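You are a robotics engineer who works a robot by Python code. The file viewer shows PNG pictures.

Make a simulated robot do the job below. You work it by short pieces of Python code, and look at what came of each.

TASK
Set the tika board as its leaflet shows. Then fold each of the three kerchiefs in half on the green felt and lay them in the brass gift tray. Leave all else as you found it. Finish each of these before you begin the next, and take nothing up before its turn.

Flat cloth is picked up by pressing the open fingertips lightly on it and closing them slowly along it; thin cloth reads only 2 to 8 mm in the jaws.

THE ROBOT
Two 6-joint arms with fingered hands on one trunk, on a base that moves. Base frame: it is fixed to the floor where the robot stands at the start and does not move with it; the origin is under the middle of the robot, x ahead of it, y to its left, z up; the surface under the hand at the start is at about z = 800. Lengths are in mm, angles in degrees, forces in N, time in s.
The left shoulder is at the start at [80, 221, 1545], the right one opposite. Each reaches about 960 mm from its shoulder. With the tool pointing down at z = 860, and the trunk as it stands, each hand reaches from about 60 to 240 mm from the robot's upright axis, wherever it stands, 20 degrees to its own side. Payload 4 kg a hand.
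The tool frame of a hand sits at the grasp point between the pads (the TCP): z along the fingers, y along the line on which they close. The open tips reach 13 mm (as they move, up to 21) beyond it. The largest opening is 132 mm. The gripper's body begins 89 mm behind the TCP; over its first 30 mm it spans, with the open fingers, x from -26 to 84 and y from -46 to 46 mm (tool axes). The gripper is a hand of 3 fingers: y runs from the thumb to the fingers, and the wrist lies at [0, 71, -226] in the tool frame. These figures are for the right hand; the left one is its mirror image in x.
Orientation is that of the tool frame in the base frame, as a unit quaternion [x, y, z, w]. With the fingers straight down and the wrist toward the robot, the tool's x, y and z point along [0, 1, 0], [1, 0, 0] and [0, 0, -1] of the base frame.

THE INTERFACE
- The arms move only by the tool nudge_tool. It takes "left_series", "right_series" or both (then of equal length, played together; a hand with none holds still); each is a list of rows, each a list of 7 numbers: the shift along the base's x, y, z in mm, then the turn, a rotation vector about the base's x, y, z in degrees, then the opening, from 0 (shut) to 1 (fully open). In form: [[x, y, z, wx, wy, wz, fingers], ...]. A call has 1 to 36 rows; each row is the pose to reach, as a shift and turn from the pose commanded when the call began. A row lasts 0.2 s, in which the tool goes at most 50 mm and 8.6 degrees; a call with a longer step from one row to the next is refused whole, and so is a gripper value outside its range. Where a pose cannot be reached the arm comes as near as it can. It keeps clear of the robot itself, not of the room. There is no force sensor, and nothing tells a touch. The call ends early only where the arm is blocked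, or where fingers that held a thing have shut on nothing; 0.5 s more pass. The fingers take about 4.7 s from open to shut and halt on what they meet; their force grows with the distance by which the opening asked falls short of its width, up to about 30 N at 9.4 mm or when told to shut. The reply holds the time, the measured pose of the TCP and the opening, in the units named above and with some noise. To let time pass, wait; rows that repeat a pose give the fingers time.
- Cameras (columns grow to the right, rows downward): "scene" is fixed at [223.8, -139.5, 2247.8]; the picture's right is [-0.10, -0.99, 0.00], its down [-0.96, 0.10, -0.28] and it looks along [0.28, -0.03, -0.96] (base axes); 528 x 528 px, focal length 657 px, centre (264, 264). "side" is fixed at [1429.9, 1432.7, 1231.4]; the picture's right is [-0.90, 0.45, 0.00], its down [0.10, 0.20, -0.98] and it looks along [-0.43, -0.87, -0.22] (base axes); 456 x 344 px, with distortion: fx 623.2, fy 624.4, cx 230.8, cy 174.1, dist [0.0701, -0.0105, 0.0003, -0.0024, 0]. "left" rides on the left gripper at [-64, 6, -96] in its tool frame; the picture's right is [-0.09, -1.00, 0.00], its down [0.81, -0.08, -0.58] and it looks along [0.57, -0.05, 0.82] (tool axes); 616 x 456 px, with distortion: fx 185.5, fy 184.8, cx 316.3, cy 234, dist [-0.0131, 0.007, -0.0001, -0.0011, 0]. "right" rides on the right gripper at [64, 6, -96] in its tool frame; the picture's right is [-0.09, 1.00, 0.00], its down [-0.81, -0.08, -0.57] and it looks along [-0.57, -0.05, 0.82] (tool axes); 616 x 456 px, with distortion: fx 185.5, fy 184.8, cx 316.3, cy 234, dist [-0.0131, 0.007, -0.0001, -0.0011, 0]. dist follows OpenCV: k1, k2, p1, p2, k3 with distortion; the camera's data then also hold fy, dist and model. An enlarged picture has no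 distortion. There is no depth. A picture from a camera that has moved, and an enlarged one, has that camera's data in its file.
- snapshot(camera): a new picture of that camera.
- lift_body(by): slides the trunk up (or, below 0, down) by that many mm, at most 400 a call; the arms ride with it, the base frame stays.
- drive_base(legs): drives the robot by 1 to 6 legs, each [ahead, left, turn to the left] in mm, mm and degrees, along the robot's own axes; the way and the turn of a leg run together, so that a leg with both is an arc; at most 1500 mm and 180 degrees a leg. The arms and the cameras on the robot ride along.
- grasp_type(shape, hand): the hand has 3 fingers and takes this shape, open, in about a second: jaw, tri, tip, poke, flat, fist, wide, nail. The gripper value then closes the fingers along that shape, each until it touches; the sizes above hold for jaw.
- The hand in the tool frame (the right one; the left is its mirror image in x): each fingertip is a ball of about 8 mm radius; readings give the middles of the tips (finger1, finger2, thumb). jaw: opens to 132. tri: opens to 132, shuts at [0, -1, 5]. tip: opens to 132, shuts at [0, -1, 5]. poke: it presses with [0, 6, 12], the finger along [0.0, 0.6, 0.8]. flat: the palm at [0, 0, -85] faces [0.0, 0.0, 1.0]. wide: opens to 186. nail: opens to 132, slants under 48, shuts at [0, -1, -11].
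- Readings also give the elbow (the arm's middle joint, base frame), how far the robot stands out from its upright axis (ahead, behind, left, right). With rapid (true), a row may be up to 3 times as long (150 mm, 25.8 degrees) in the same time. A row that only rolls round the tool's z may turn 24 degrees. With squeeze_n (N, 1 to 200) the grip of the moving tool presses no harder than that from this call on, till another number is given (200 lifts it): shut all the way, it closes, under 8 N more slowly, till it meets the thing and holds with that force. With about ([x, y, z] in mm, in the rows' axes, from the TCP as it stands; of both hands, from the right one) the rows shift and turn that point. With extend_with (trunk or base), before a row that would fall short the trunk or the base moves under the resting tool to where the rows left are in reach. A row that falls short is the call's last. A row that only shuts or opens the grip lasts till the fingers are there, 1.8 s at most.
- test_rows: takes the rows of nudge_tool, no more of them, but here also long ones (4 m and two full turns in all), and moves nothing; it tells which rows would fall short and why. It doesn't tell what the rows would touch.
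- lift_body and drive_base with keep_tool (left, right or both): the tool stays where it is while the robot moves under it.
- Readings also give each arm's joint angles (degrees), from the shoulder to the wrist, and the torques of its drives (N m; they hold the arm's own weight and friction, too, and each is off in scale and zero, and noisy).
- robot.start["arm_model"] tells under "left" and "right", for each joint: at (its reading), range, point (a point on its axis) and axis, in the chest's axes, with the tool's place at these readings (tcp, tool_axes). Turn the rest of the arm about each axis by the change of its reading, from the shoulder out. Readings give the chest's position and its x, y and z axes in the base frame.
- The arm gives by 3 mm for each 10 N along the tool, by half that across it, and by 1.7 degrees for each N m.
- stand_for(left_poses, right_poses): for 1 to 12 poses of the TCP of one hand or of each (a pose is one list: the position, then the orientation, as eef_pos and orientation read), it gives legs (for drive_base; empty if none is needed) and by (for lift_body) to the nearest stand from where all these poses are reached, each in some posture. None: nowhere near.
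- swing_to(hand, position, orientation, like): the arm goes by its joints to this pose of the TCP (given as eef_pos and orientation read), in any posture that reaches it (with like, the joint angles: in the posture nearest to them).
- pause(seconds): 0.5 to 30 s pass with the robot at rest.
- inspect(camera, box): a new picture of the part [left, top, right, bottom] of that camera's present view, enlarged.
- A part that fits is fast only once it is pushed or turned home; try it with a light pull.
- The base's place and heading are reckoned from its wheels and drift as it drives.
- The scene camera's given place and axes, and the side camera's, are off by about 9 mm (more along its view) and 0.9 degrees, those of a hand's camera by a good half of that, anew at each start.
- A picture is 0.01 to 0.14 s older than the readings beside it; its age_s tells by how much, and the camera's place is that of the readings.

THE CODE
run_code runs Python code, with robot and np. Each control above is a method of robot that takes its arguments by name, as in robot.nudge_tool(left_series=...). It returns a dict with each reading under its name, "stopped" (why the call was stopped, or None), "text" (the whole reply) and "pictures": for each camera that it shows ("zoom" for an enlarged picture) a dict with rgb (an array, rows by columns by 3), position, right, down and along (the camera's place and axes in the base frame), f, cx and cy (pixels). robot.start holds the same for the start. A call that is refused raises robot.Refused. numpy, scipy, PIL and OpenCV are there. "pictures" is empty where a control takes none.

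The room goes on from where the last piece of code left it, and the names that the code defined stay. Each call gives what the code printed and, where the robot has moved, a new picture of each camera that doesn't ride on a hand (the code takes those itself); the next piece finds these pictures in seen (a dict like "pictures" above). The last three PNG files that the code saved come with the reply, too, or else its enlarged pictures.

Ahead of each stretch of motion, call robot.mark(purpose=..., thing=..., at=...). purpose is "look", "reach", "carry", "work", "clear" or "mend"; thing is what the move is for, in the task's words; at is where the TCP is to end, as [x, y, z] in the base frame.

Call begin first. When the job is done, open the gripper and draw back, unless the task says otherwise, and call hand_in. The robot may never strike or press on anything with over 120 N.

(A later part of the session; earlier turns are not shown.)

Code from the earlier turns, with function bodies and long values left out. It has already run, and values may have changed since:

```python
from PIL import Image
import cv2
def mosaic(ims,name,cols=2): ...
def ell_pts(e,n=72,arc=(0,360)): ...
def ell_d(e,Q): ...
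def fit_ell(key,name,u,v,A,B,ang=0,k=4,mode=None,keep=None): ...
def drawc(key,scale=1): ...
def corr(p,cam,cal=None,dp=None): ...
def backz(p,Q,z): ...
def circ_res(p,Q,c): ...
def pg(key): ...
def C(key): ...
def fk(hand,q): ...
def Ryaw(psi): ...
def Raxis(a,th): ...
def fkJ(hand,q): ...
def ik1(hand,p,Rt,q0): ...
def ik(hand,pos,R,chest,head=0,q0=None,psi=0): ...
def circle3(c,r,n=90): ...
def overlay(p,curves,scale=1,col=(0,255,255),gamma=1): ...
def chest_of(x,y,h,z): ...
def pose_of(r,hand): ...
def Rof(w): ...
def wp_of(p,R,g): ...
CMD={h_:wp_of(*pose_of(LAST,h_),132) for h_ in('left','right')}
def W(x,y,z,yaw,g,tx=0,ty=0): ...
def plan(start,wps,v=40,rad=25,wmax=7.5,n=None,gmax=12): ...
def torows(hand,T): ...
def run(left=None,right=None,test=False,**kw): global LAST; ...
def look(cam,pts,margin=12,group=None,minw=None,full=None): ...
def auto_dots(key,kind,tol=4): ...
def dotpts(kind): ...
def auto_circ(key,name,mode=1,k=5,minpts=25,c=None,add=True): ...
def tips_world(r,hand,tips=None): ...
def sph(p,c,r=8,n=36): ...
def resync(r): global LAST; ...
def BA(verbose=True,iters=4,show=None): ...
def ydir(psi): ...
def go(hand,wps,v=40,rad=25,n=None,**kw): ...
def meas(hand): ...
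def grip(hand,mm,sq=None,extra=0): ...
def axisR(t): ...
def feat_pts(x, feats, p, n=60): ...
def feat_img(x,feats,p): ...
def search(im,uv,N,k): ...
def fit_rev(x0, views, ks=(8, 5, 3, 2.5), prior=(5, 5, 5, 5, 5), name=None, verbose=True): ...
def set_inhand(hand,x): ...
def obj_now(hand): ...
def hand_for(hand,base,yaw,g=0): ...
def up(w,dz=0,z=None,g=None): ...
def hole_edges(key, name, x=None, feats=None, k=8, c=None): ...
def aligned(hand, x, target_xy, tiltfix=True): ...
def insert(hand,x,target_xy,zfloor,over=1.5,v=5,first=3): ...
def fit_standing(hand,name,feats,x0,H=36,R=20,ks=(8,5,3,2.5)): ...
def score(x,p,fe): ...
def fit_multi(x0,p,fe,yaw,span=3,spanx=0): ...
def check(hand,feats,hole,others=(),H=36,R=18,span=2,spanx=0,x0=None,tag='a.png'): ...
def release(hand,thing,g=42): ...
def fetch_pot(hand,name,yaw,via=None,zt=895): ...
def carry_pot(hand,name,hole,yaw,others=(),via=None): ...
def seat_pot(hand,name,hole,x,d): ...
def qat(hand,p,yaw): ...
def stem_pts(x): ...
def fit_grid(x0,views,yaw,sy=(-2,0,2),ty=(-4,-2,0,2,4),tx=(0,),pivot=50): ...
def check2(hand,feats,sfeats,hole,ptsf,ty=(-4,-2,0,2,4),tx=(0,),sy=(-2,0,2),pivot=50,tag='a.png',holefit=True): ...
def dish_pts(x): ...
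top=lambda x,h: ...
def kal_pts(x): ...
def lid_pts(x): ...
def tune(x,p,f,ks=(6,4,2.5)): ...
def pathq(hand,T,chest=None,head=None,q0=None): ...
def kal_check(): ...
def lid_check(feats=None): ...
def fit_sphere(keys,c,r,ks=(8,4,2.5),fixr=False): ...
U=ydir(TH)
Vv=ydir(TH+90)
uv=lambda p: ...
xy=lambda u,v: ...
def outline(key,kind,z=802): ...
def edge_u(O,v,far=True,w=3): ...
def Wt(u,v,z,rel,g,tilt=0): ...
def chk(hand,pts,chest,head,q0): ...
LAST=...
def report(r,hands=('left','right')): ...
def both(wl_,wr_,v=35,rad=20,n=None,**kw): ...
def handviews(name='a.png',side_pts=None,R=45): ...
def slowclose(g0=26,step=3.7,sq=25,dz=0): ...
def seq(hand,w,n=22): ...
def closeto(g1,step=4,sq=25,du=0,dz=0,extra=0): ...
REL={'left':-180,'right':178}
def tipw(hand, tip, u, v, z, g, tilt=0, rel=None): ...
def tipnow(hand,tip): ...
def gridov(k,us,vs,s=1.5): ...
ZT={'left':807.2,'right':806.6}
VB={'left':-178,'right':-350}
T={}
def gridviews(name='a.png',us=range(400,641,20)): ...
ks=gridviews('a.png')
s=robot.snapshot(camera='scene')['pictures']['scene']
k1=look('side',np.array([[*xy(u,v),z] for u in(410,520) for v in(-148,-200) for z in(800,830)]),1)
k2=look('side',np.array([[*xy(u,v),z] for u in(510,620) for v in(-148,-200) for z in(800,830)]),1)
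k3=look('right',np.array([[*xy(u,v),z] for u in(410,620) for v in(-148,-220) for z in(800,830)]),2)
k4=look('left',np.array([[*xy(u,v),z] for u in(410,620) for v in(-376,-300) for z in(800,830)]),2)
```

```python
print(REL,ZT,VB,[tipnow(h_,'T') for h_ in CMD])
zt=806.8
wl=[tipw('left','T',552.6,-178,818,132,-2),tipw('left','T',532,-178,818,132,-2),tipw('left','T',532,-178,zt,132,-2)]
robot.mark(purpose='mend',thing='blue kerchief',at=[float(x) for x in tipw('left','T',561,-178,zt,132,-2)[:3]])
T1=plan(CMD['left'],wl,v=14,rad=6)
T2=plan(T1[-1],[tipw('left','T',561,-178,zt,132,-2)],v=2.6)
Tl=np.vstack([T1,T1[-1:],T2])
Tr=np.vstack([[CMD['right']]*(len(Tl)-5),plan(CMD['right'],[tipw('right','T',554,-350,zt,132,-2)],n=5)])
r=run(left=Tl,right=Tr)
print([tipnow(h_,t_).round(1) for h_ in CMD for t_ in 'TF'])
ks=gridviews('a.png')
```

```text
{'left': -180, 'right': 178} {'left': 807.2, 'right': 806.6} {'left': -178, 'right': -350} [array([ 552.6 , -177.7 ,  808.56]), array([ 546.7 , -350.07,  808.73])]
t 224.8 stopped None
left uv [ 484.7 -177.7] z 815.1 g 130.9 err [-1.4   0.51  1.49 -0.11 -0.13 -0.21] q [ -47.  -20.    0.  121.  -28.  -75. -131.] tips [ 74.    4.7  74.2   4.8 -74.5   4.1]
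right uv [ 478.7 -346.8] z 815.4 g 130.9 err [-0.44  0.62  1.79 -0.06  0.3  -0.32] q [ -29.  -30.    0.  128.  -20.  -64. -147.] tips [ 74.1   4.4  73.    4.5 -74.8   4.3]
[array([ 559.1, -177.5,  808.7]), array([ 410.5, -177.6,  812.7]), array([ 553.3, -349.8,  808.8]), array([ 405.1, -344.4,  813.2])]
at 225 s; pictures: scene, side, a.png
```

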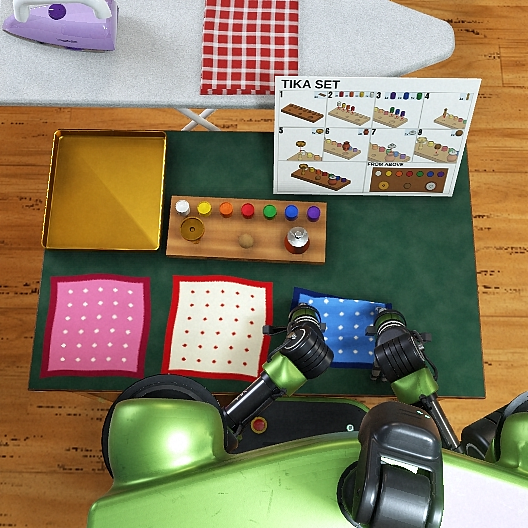

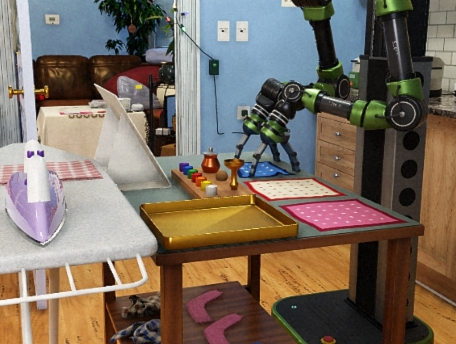

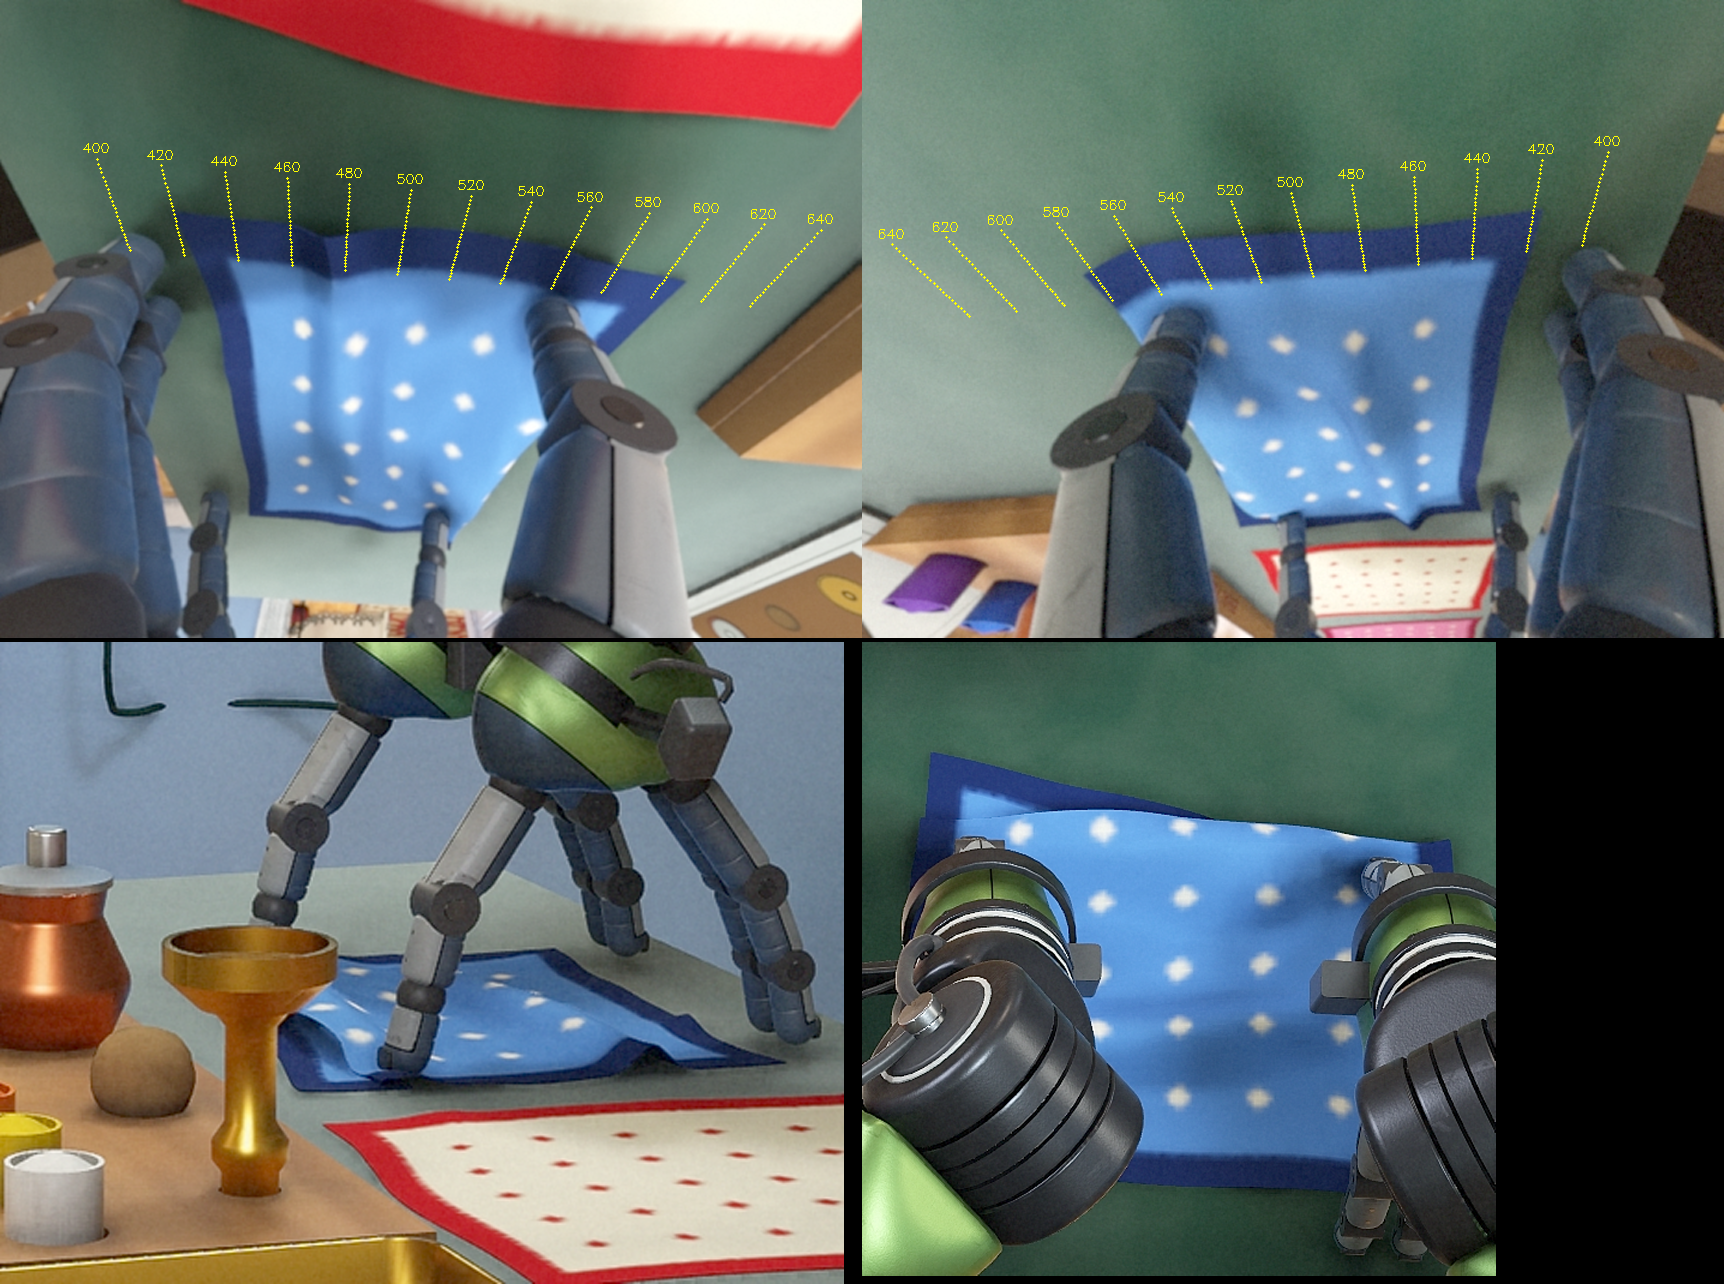

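```python
wl=[tipw('left','T',559,-178,826,132,-1),tipw('left','T',456,-178,826,132,1),tipw('left','T',452,-178,zt,132,1)]
T1=plan(CMD['left'],wl,v=22,rad=12)
T2=plan(T1[-1],[tipw('left','T',434,-178,zt,132,1)],v=2.6)
Tl=np.vstack([T1,T1[-1:],T2])
r=run(left=Tl,test=True)
print(np.round(LAST['left_joint angles']),LAST.get('left_elbow'))
```

```text
21 every row is in reach
left fingertips at the last pose, as now bent (base frame): [[264.0, -198.0, 804.0], [261.0, -222.0, 804.0], [410.0, -227.0, 807.0]]
[ -47.  -20.    0.  121.  -28.  -75. -131.] [199.0, 55.0, 1015.0]
at 225 s; pictures: scene, side
```

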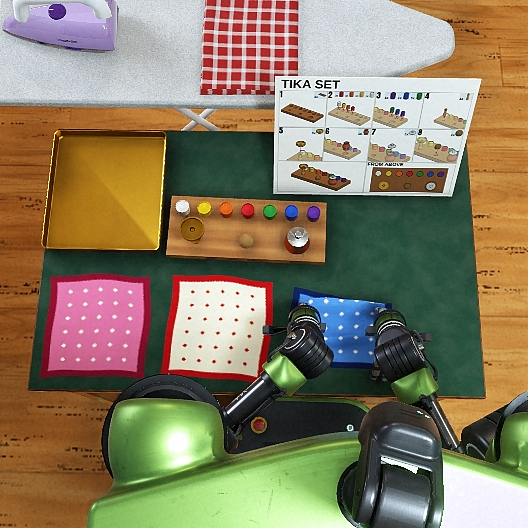

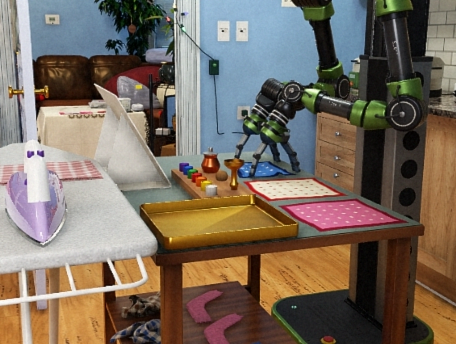

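```python
print(pathq('left',Tl))
robot.mark(purpose='mend',thing='blue kerchief',at=[float(x) for x in Tl[-1][:3]])
r=run(left=Tl)
print([tipnow(h_,t_).round(1) for h_ in CMD for t_ in 'TF'])
ks=gridviews('a.png')
```

```text
{'err': np.float64(0.0), 'margin': array([ 28.,  36.,  19., 124.,  27.,  40.])}
t 229.2 stopped None
left uv [ 358.7 -178.1] z 811.0 g 131.8 err [-0.22 -0.04  1.31  0.05 -0.21 -0.37] q [ -81.  -30.    0.  126.  -41.  -89. -100.] tips [ 74.    4.7  74.2   4.8 -74.5   4.1]
[array([ 433.3, -177.7,  808.7]), array([ 284.8, -178.2,  804.5]), array([ 553.5, -349.7,  809. ]), array([ 405.3, -344.3,  813.1])]
at 229 s; pictures: scene, side, a.png
```

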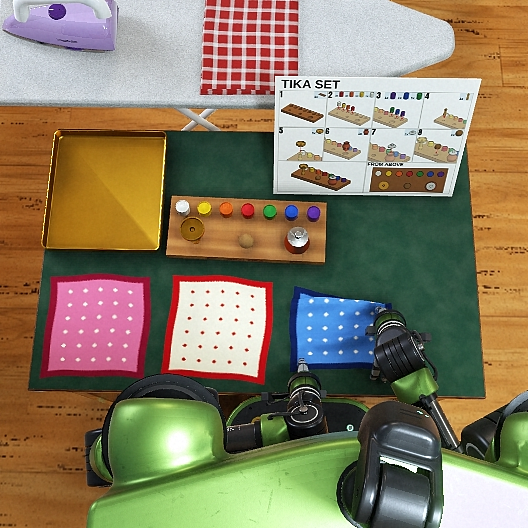

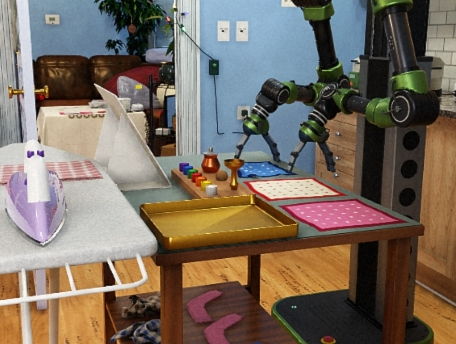

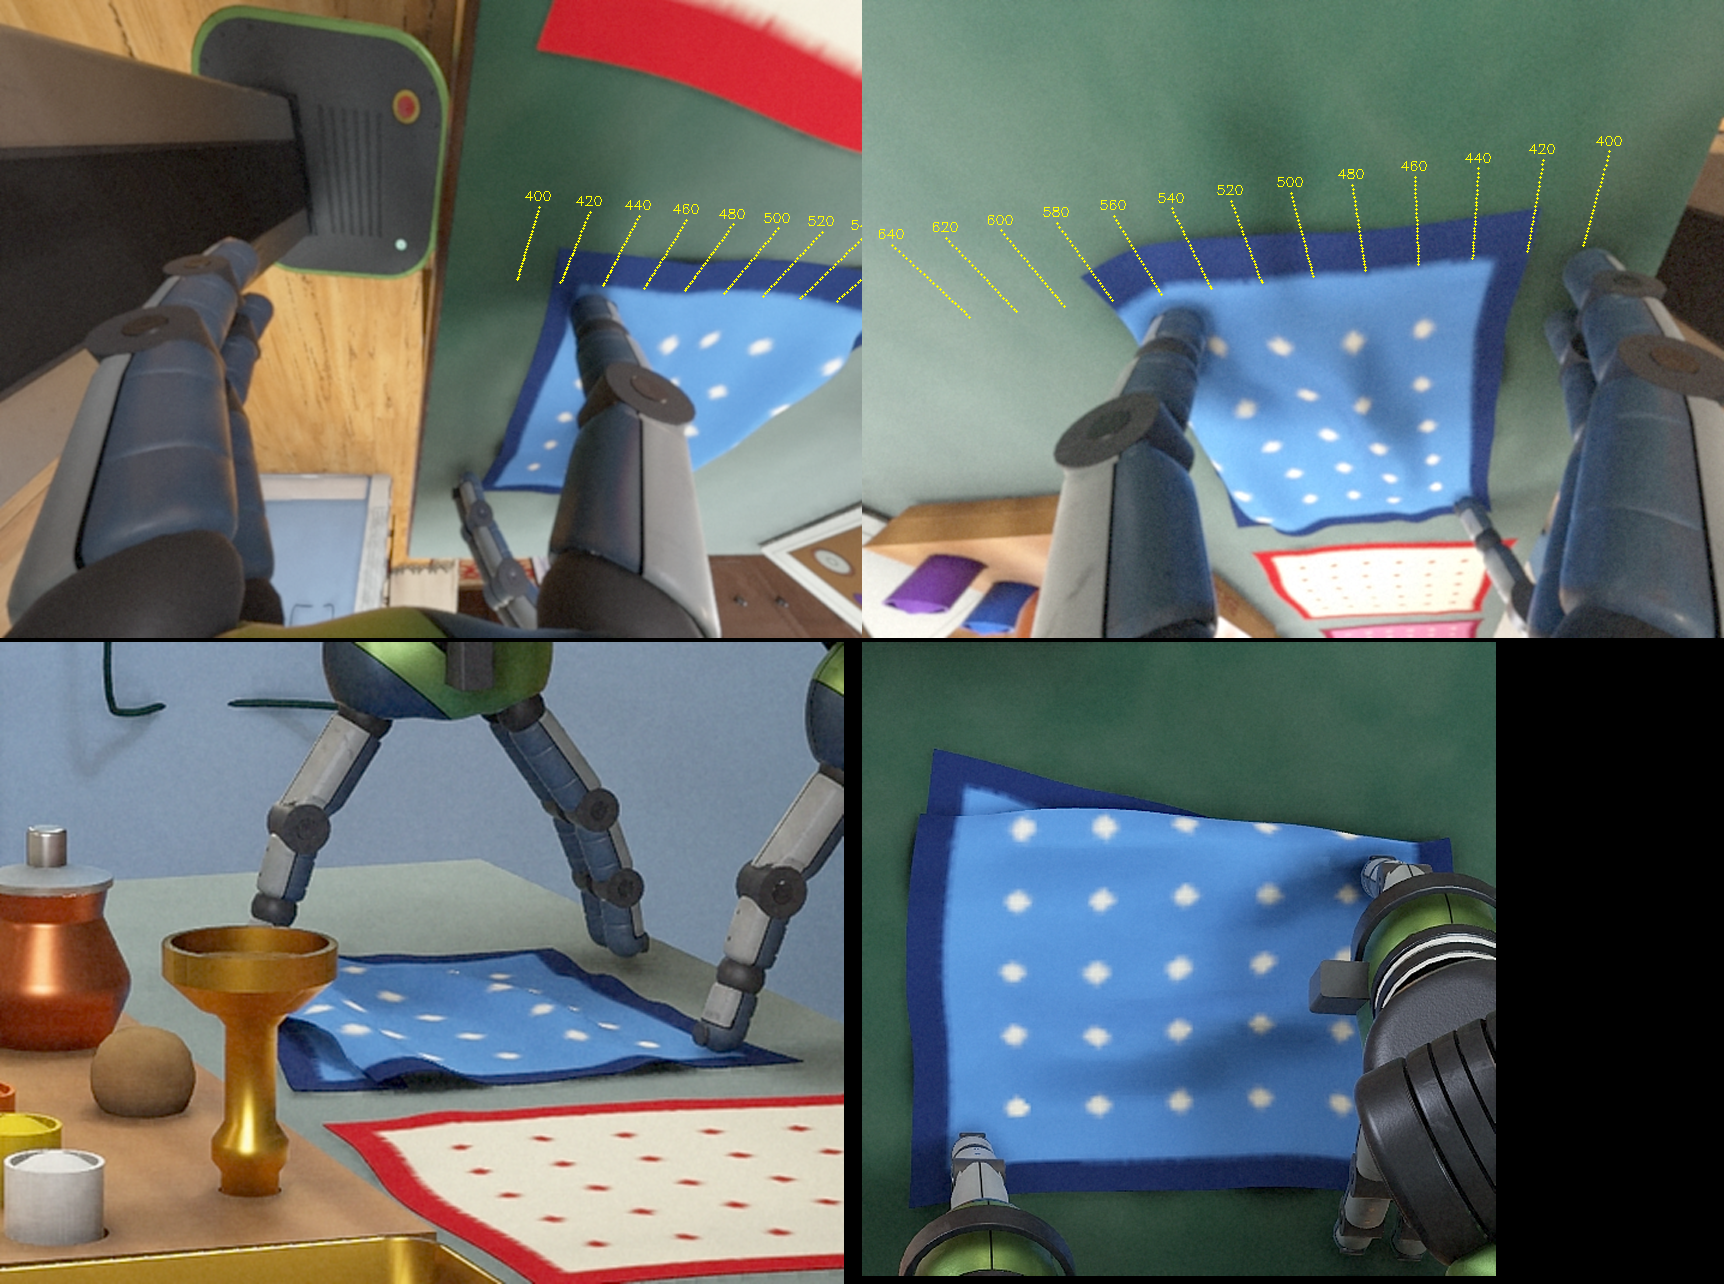

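```python
def dots(key,kind='white',z=802,amin=8):
    p=C(key);im=cv2.GaussianBlur(p['rgb'],(3,3),0).astype(int);R_,G_,B_=im[...,0],im[...,1],im[...,2]
    m=((R_>150)&(G_>160)&(B_>150)) if kind=='white' else ((R_>G_+50))
    n,l,st,ce=cv2.connectedComponentsWithStats(m.astype(np.uint8));ok=[i for i in range(1,n) if amin<st[i,4]<900 and .4<st[i,2]/st[i,3]<2.5]
    P=backz(p,ce[ok],z);return np.c_[P[:,:2]@U,P[:,:2]@Vv,st[ok,4]]
D=dots(ks[3],amin=60);print(D[np.lexsort((D[:,0],np.round(D[:,1]/33)))].round(0))
O=outline(ks[3],'blue');print([ (v,edge_u(O,v,False).round(1)) for v in(-155,-215,-250,-290,-320)], O[:,1].max())
```

```text
[[ 519. -373.  227.]
 [ 527. -374.  319.]
 [ 518. -299.   81.]
 [ 576. -301.   68.]
 [ 459. -263.   73.]
 [ 489. -263.  124.]
 [ 515. -264.  188.]
 [ 546. -267.  166.]
 [ 577. -267.  126.]
 [ 457. -230.  143.]
 [ 486. -229.  157.]
 [ 512. -229.  187.]
 [ 543. -232.  184.]
 [ 575. -233.  220.]
 [ 455. -196.  180.]
 [ 485. -195.  167.]
 [ 512. -194.  170.]
 [ 542. -196.  194.]
 [ 574. -199.  228.]]
[(-155, np.float64(448.1)), (-215, np.float64(421.3)), (-250, np.float64(422.5)), (-290, np.float64(424.6)), (-320, np.float64(463.3))] -149.6873051495612
at 229 s; pictures: none, as the robot has not moved
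```

```python
wl=[tipw('left','T',434,-178,830,132,-1),tipw('left','T',552,-178,830,132,-2),tipw('left','T',552,-178,zt,132,-2)]
T1=plan(CMD['left'],wl,v=24,rad=12)
Tl=np.vstack([T1,T1[-1:],plan(T1[-1],[tipw('left','T',524,-178,zt,132,-2)],n=12)])
Tr=np.vstack([[CMD['right']]*(len(Tl)-12),plan(CMD['right'],[tipw('right','T',526,-350,zt,132,-2)],n=12)])
robot.mark(purpose='reach',thing='blue kerchief',at=[float(x) for x in Tl[-1][:3]])
r=run(left=Tl,right=Tr)
print([tipnow(h_,t_).round(1) for h_ in CMD for t_ in 'TF'])
ks=gridviews('a.png')
```

```text
t 234.2 stopped None
left uv [ 449.4 -178. ] z 814.9 g 131.6 err [ 0.24 -0.01  1.29  0.05 -0.3  -0.36] q [ -54.  -24.    0.  124.  -31.  -77. -124.] tips [ 74.    4.7  74.2   4.8 -74.5   4.1]
right uv [ 452.9 -346.5] z 815.5 g 131.8 err [ 1.77  0.66  1.89  0.1   0.27 -0.64] q [ -33.  -34.    0.  130.  -23.  -64. -141.] tips [ 74.1   4.4  73.    4.5 -74.8   4.3]
[array([ 523.8, -177.6,  808.7]), array([ 375.2, -178.1,  812.2]), array([ 527.5, -349.3,  809.4]), array([ 379.3, -344.3,  812.9])]
at 234 s; pictures: scene, side, a.png
```

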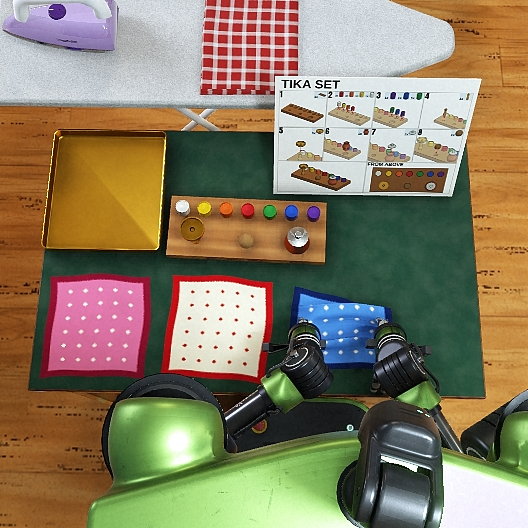

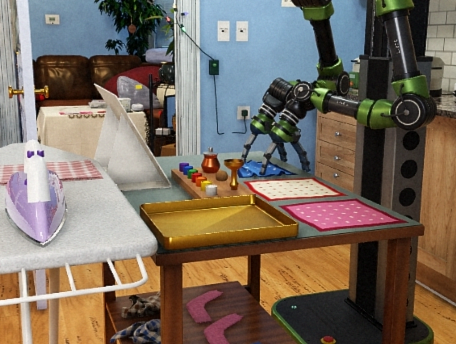

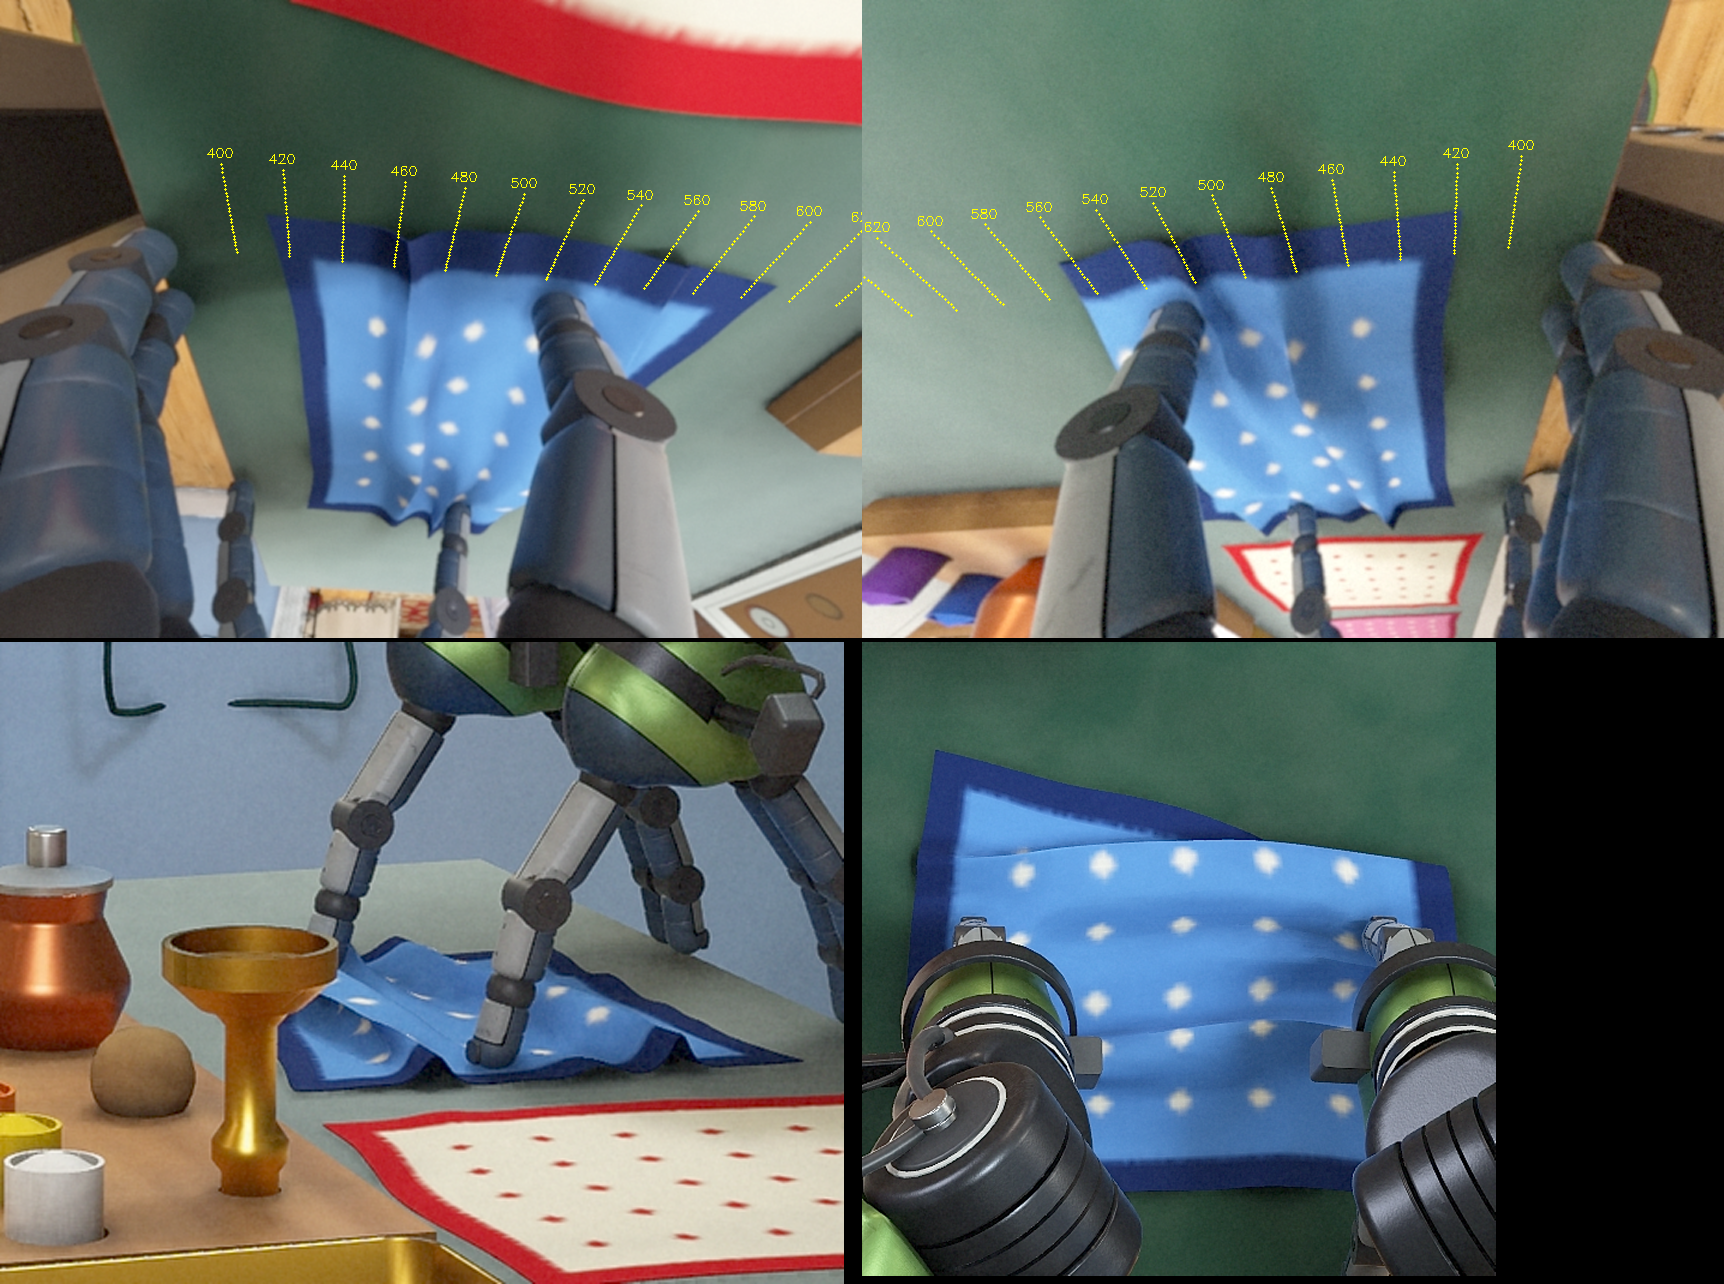

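```python
REL['right']=180
UT={'left':527.,'right':528.};G0={'left':66.,'right':44.}
def tw(h_,g,z,ut=None,tilt=0):  # thumb fixed at UT, TCP height z
    w=tipw(h_,'T',UT[h_] if ut is None else ut,VB[h_],z,g,tilt);w[2]=z;return w
W_={h_:[tw(h_,128,828),tw(h_,G0[h_],828),tw(h_,G0[h_],813.4)] for h_ in CMD}
Tl,Tr=[plan(CMD[h_],W_[h_],v=10,rad=5,gmax=6,n=22) for h_ in('left','right')]
print(pathq('left',Tl),pathq('right',Tr))
print(np.c_[Tl[:,2],Tl[:,6],Tr[:,2],Tr[:,6]].round(1))
```

```text
{'err': np.float64(0.0), 'margin': array([ 53.,  43.,  22., 132.,  37.,  42.])} {'err': np.float64(0.0), 'margin': array([ 75.,  31.,  16., 142.,  51.,  20.])}
[[814.7 131.7 815.  131.6]
 [817.9 130.8 819.1 130.5]
 [823.2 129.3 825.6 127.9]
 [826.9 125.6 827.7 122.7]
 [827.8 121.6 828.  117.5]
 [828.  117.6 828.  112.4]
 [828.  113.6 828.  107.2]
 [828.  109.6 828.  102.1]
 [828.  105.6 828.   96.9]
 [828.  101.6 828.   91.7]
 [828.   97.6 828.   86.6]
 [828.   93.6 828.   81.4]
 [828.   89.6 828.   76.2]
 [828.   85.6 828.   71.1]
 [828.   81.6 828.   65.9]
 [828.   77.6 828.   60.8]
 [827.9  73.5 828.   55.6]
 [827.2  69.5 827.8  50.4]
 [823.4  66.  825.9  45.3]
 [817.8  66.  819.1  44. ]
 [814.5  66.  814.8  44. ]
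 [813.4  66.  813.4  44. ]]
at 234 s; pictures: none, as the robot has not moved
```

```python
Tl,Tr=[np.vstack([plan(CMD[h_],W_[h_][:2],v=10,rad=5,gmax=6,n=20),plan(W_[h_][1],W_[h_][2:],n=5)]) for h_ in('left','right')]
robot.mark(purpose='reach',thing='blue kerchief',at=[float(x) for x in Tl[-1][:3]])
r=run(left=Tl,right=Tr)
print([tipnow(h_,t_).round(1) for h_ in CMD for t_ in 'TF'])
ks=gridviews('a.png',us=range(400,581,20))
```

```text
t 240.1 stopped None
left uv [ 484.2 -178. ] z 814.8 g 66.3 err [-0.82  0.07  1.4   0.05 -0.07  0.25] q [ -49.  -21.    0.  121.  -30.  -74. -129.] tips [ 41.4   4.8  41.2   5.  -41.5   4.6]
right uv [ 496.2 -349.3] z 815.1 g 44.5 err [-0.67  0.8   1.7  -0.19  0.32 -0.02] q [ -26.  -29.    0.  127.  -18.  -61. -151.] tips [ 29.8   5.2  29.    5.5 -30.8   3.7]
[array([ 525.7, -178. ,  810. ]), array([ 442.9, -178. ,  810.1]), array([ 527. , -350. ,  811.4]), array([ 466.8, -349.7,  809.8])]
at 240 s; pictures: scene, side, a.png
```

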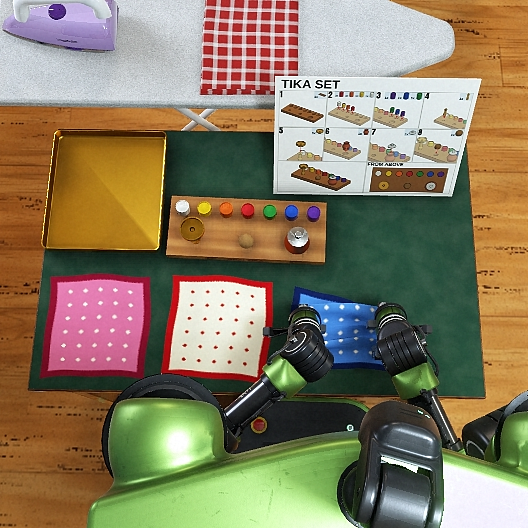

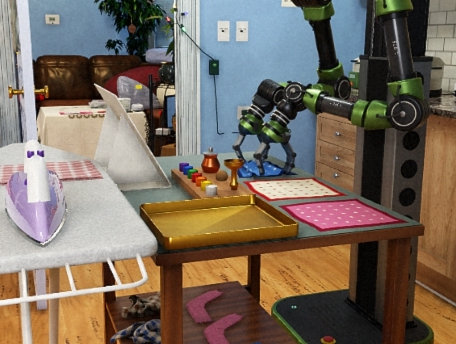

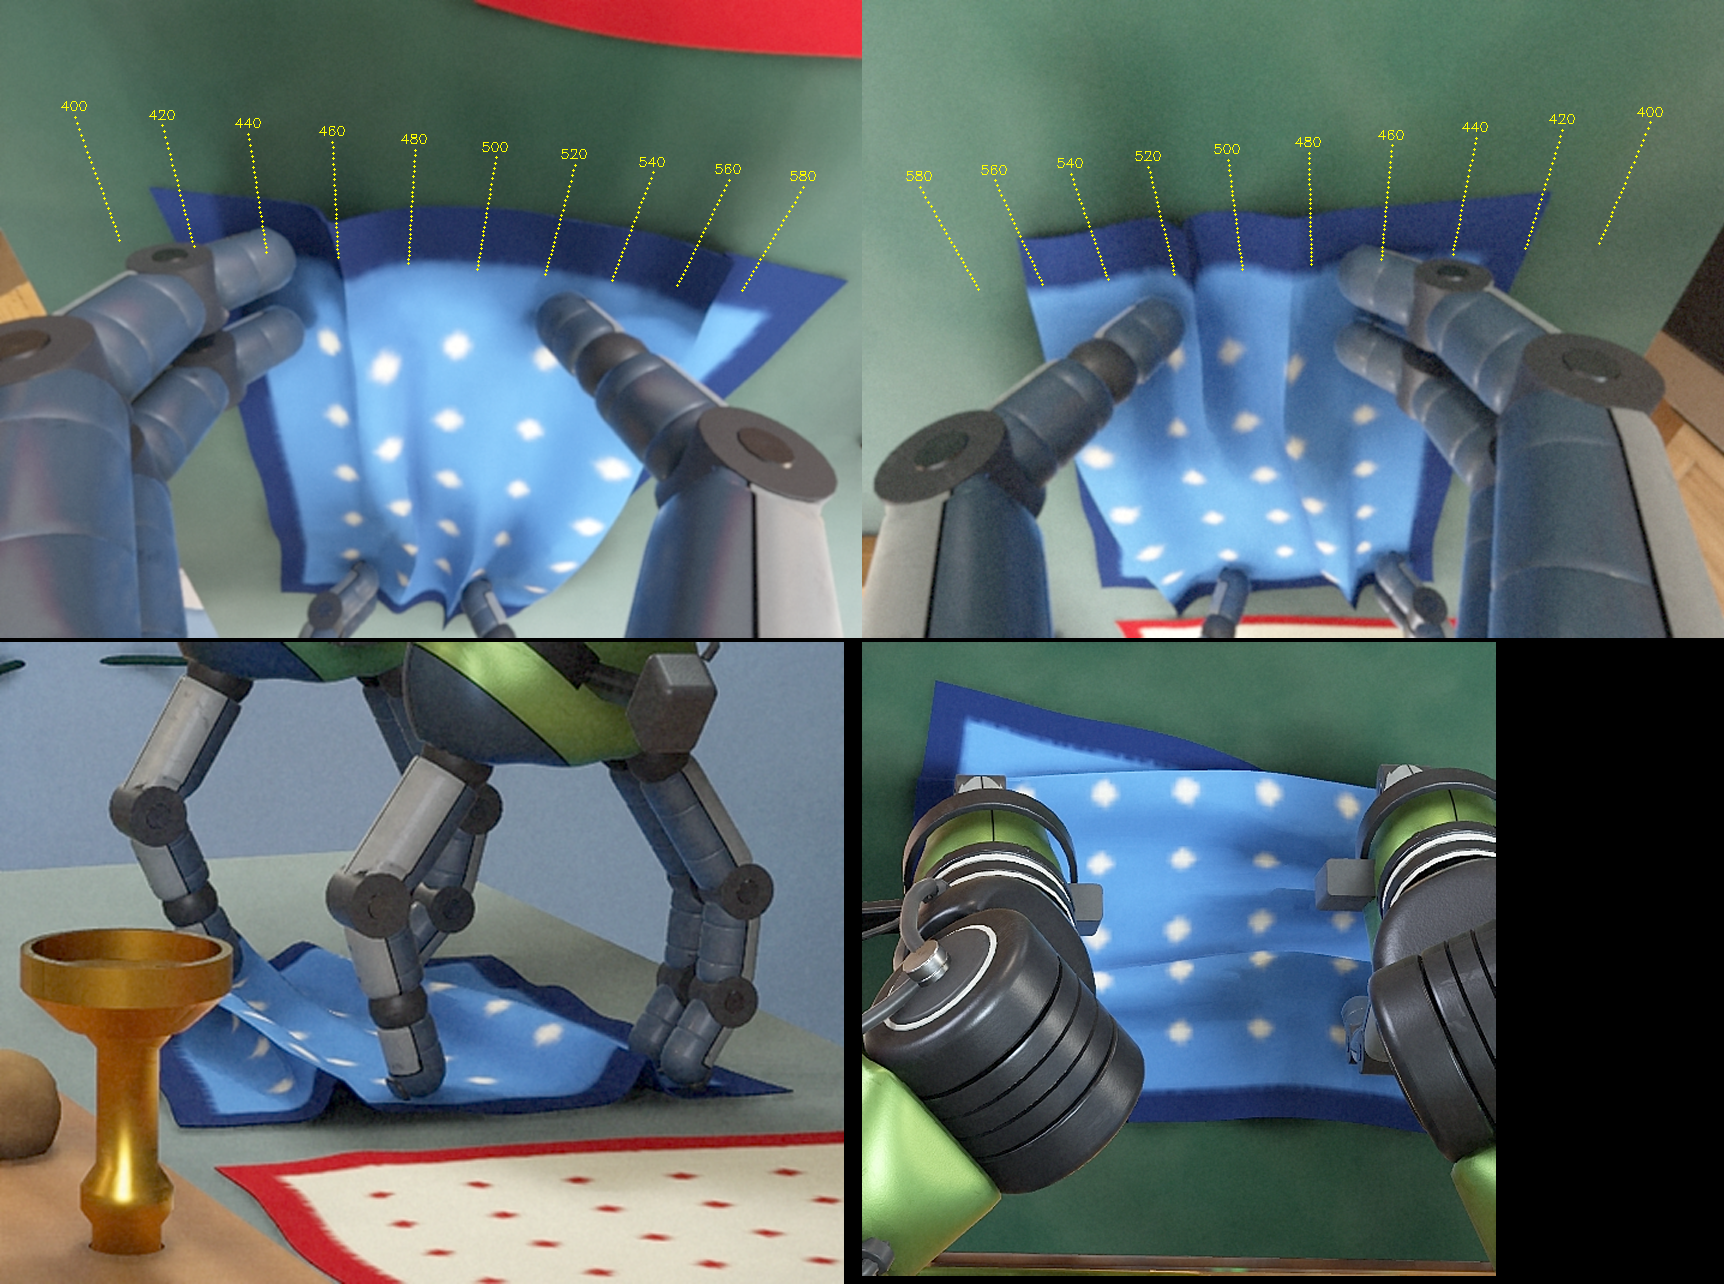

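```python
def closerows(h_,g1,step=3.7,z1=None,ut=None,hold=1):
    g0=CMD[h_][6];n=max(1,int(abs(g0-g1)/step));z0=CMD[h_][2];z1=z0 if z1 is None else z1
    return np.array([tw(h_,g0+(g1-g0)*i/n,z0+(z1-z0)*i/n,ut) for i in range(1,n+1) for _ in range(hold)])
robot.mark(purpose='reach',thing='blue kerchief',at=[float(x) for x in tw('left',0,814)[:3]])
r=run(left=closerows('left',40,z1=813.8),right=closerows('right',29,z1=813.8),squeeze_n=25)
print([tipnow(h_,t_).round(1) for h_ in CMD for t_ in 'TF'])
ks=gridviews('a.png',us=range(400,581,20))
```

```text
t 242.2 stopped None
left uv [ 496.9 -178.4] z 815.2 g 40.0 err [-1.13 -0.31  1.4   0.05  0.02  0.32] q [ -46.  -19.    0.  120.  -29.  -74. -131.] tips [ 30.1   5.9  28.    4.9 -29.5   4. ]
right uv [ 503.2 -349.8] z 814.9 g 31.5 err [-1.22  0.37  1.1  -0.19  0.33  0.14] q [ -25.  -28.    0.  126.  -17.  -62. -152.] tips [ 24.    4.7  22.7   4.8 -25.1   3.6]
[array([ 526.4, -178.1,  811. ]), array([ 467.8, -178.8,  810. ]), array([ 528.3, -349.6,  811.2]), array([ 479.9, -349.6,  810.2])]
at 242 s; pictures: scene, side, a.png
```

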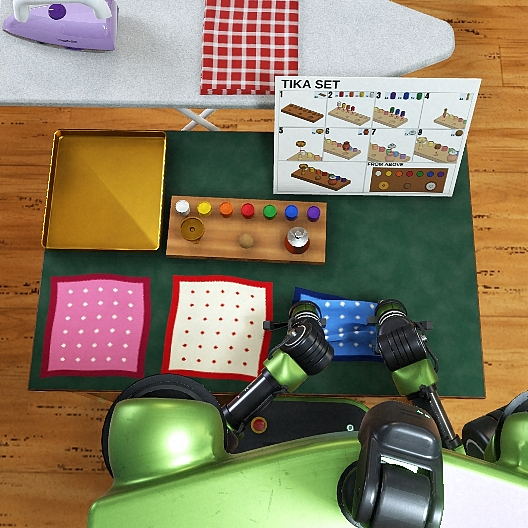

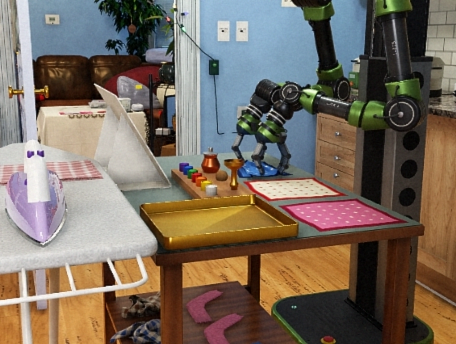

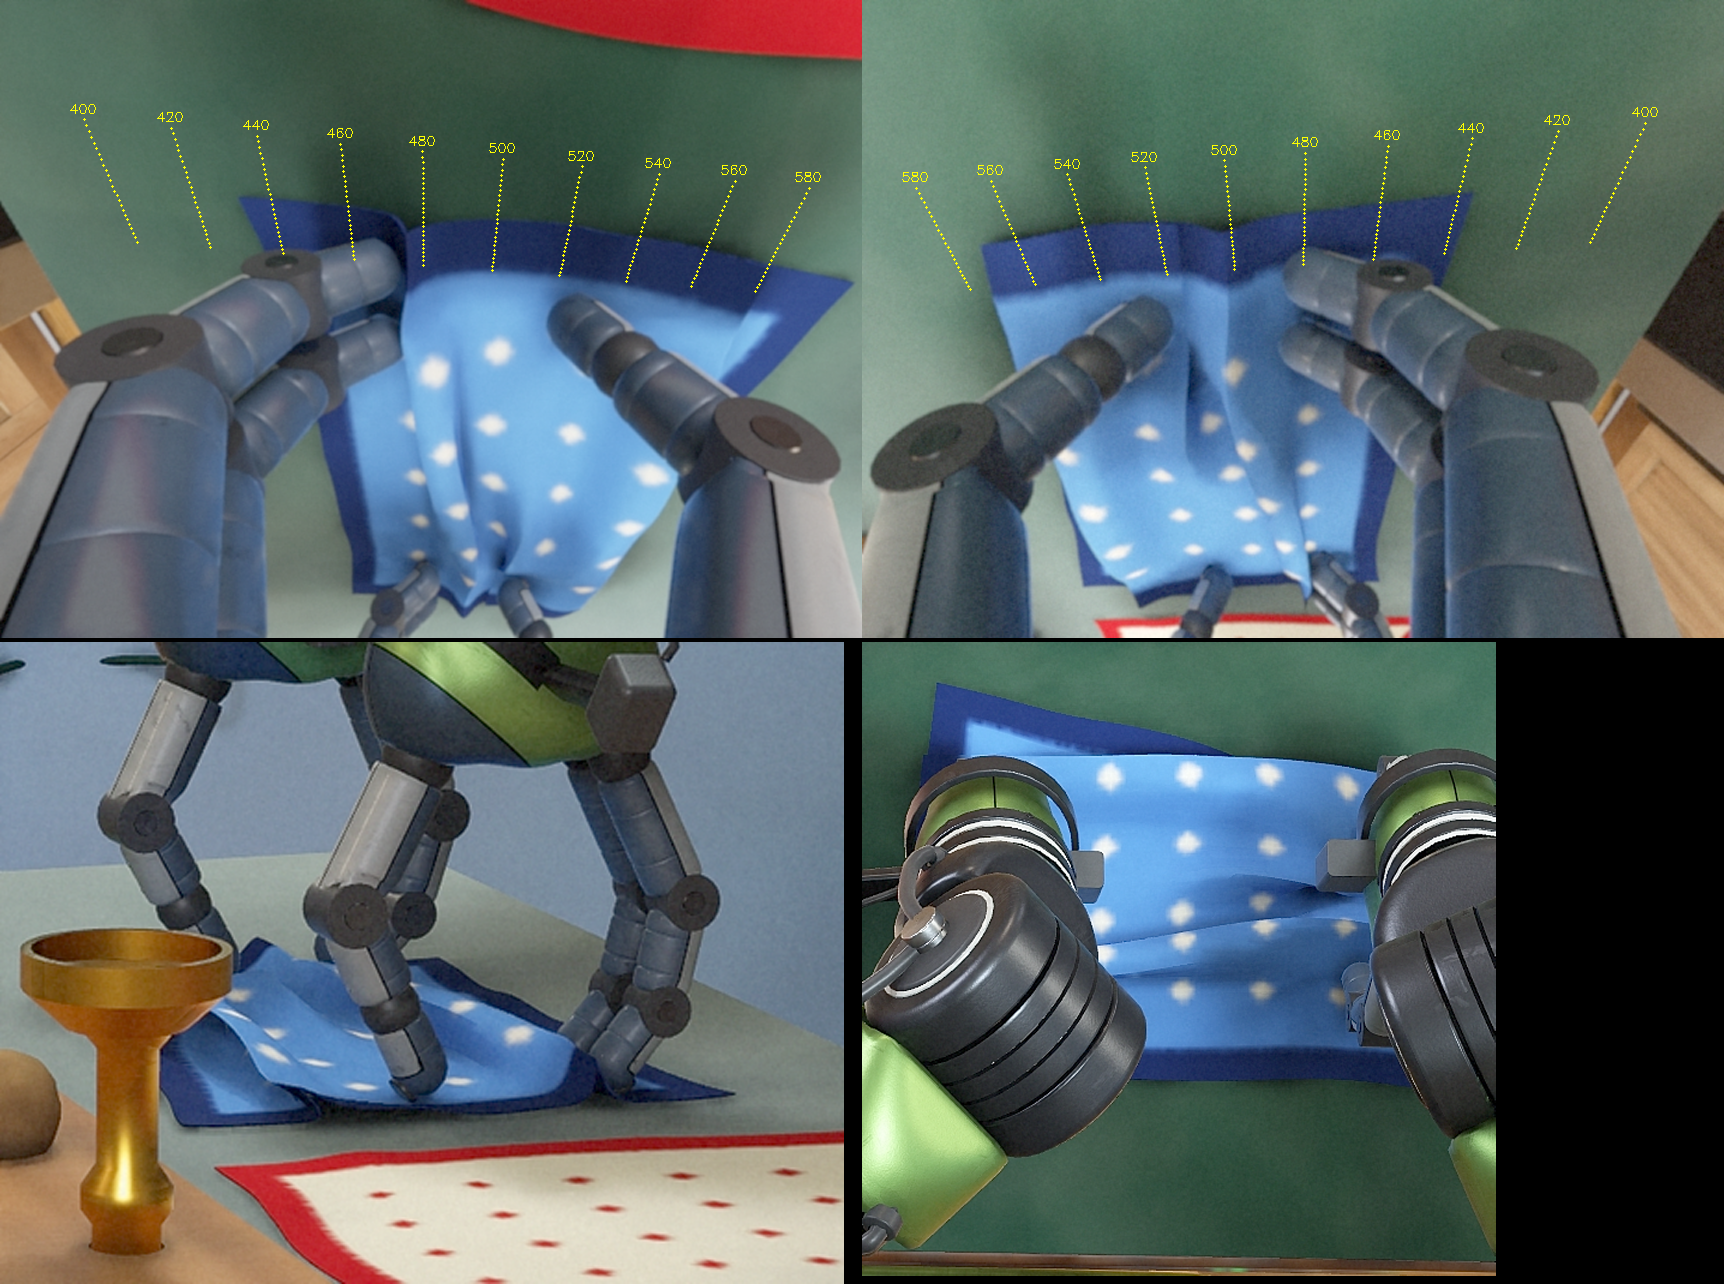

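```python
Tl=closerows('left',84,step=3.3,z1=813.2);Tr=closerows('right',84,step=4,z1=813.2)
print(len(Tl),len(Tr))
robot.mark(purpose='mend',thing='blue kerchief',at=[float(x) for x in Tl[-1][:3]])
r=run(left=Tl,right=Tr,squeeze_n=25)
print([tipnow(h_,t_).round(1) for h_ in CMD for t_ in 'TF'])
ks=gridviews('a.png',us=range(400,601,20))
```

```text
13 13
t 245.5 stopped None
left uv [ 475.5 -177.9] z 814.2 g 82.6 err [-0.48  0.12  1.    0.05 -0.06  0.41] q [ -50.  -22.    0.  122.  -31.  -75. -128.] tips [ 47.7   5.6  51.3   5.  -50.9   3.8]
right uv [ 476.7 -349.9] z 814.0 g 84.8 err [-0.31  0.16  0.8  -0.19  0.25  0.07] q [ -28.  -32.    0.  128.  -20.  -61. -148.] tips [ 49.    4.9  49.5   5.6 -53.3   4. ]
[array([ 526.4, -177.1,  810. ]), array([ 426. , -177.9,  809.2]), array([ 530. , -350.2,  809.9]), array([ 427.4, -349.8,  808.8])]
at 246 s; pictures: scene, side, a.png
```

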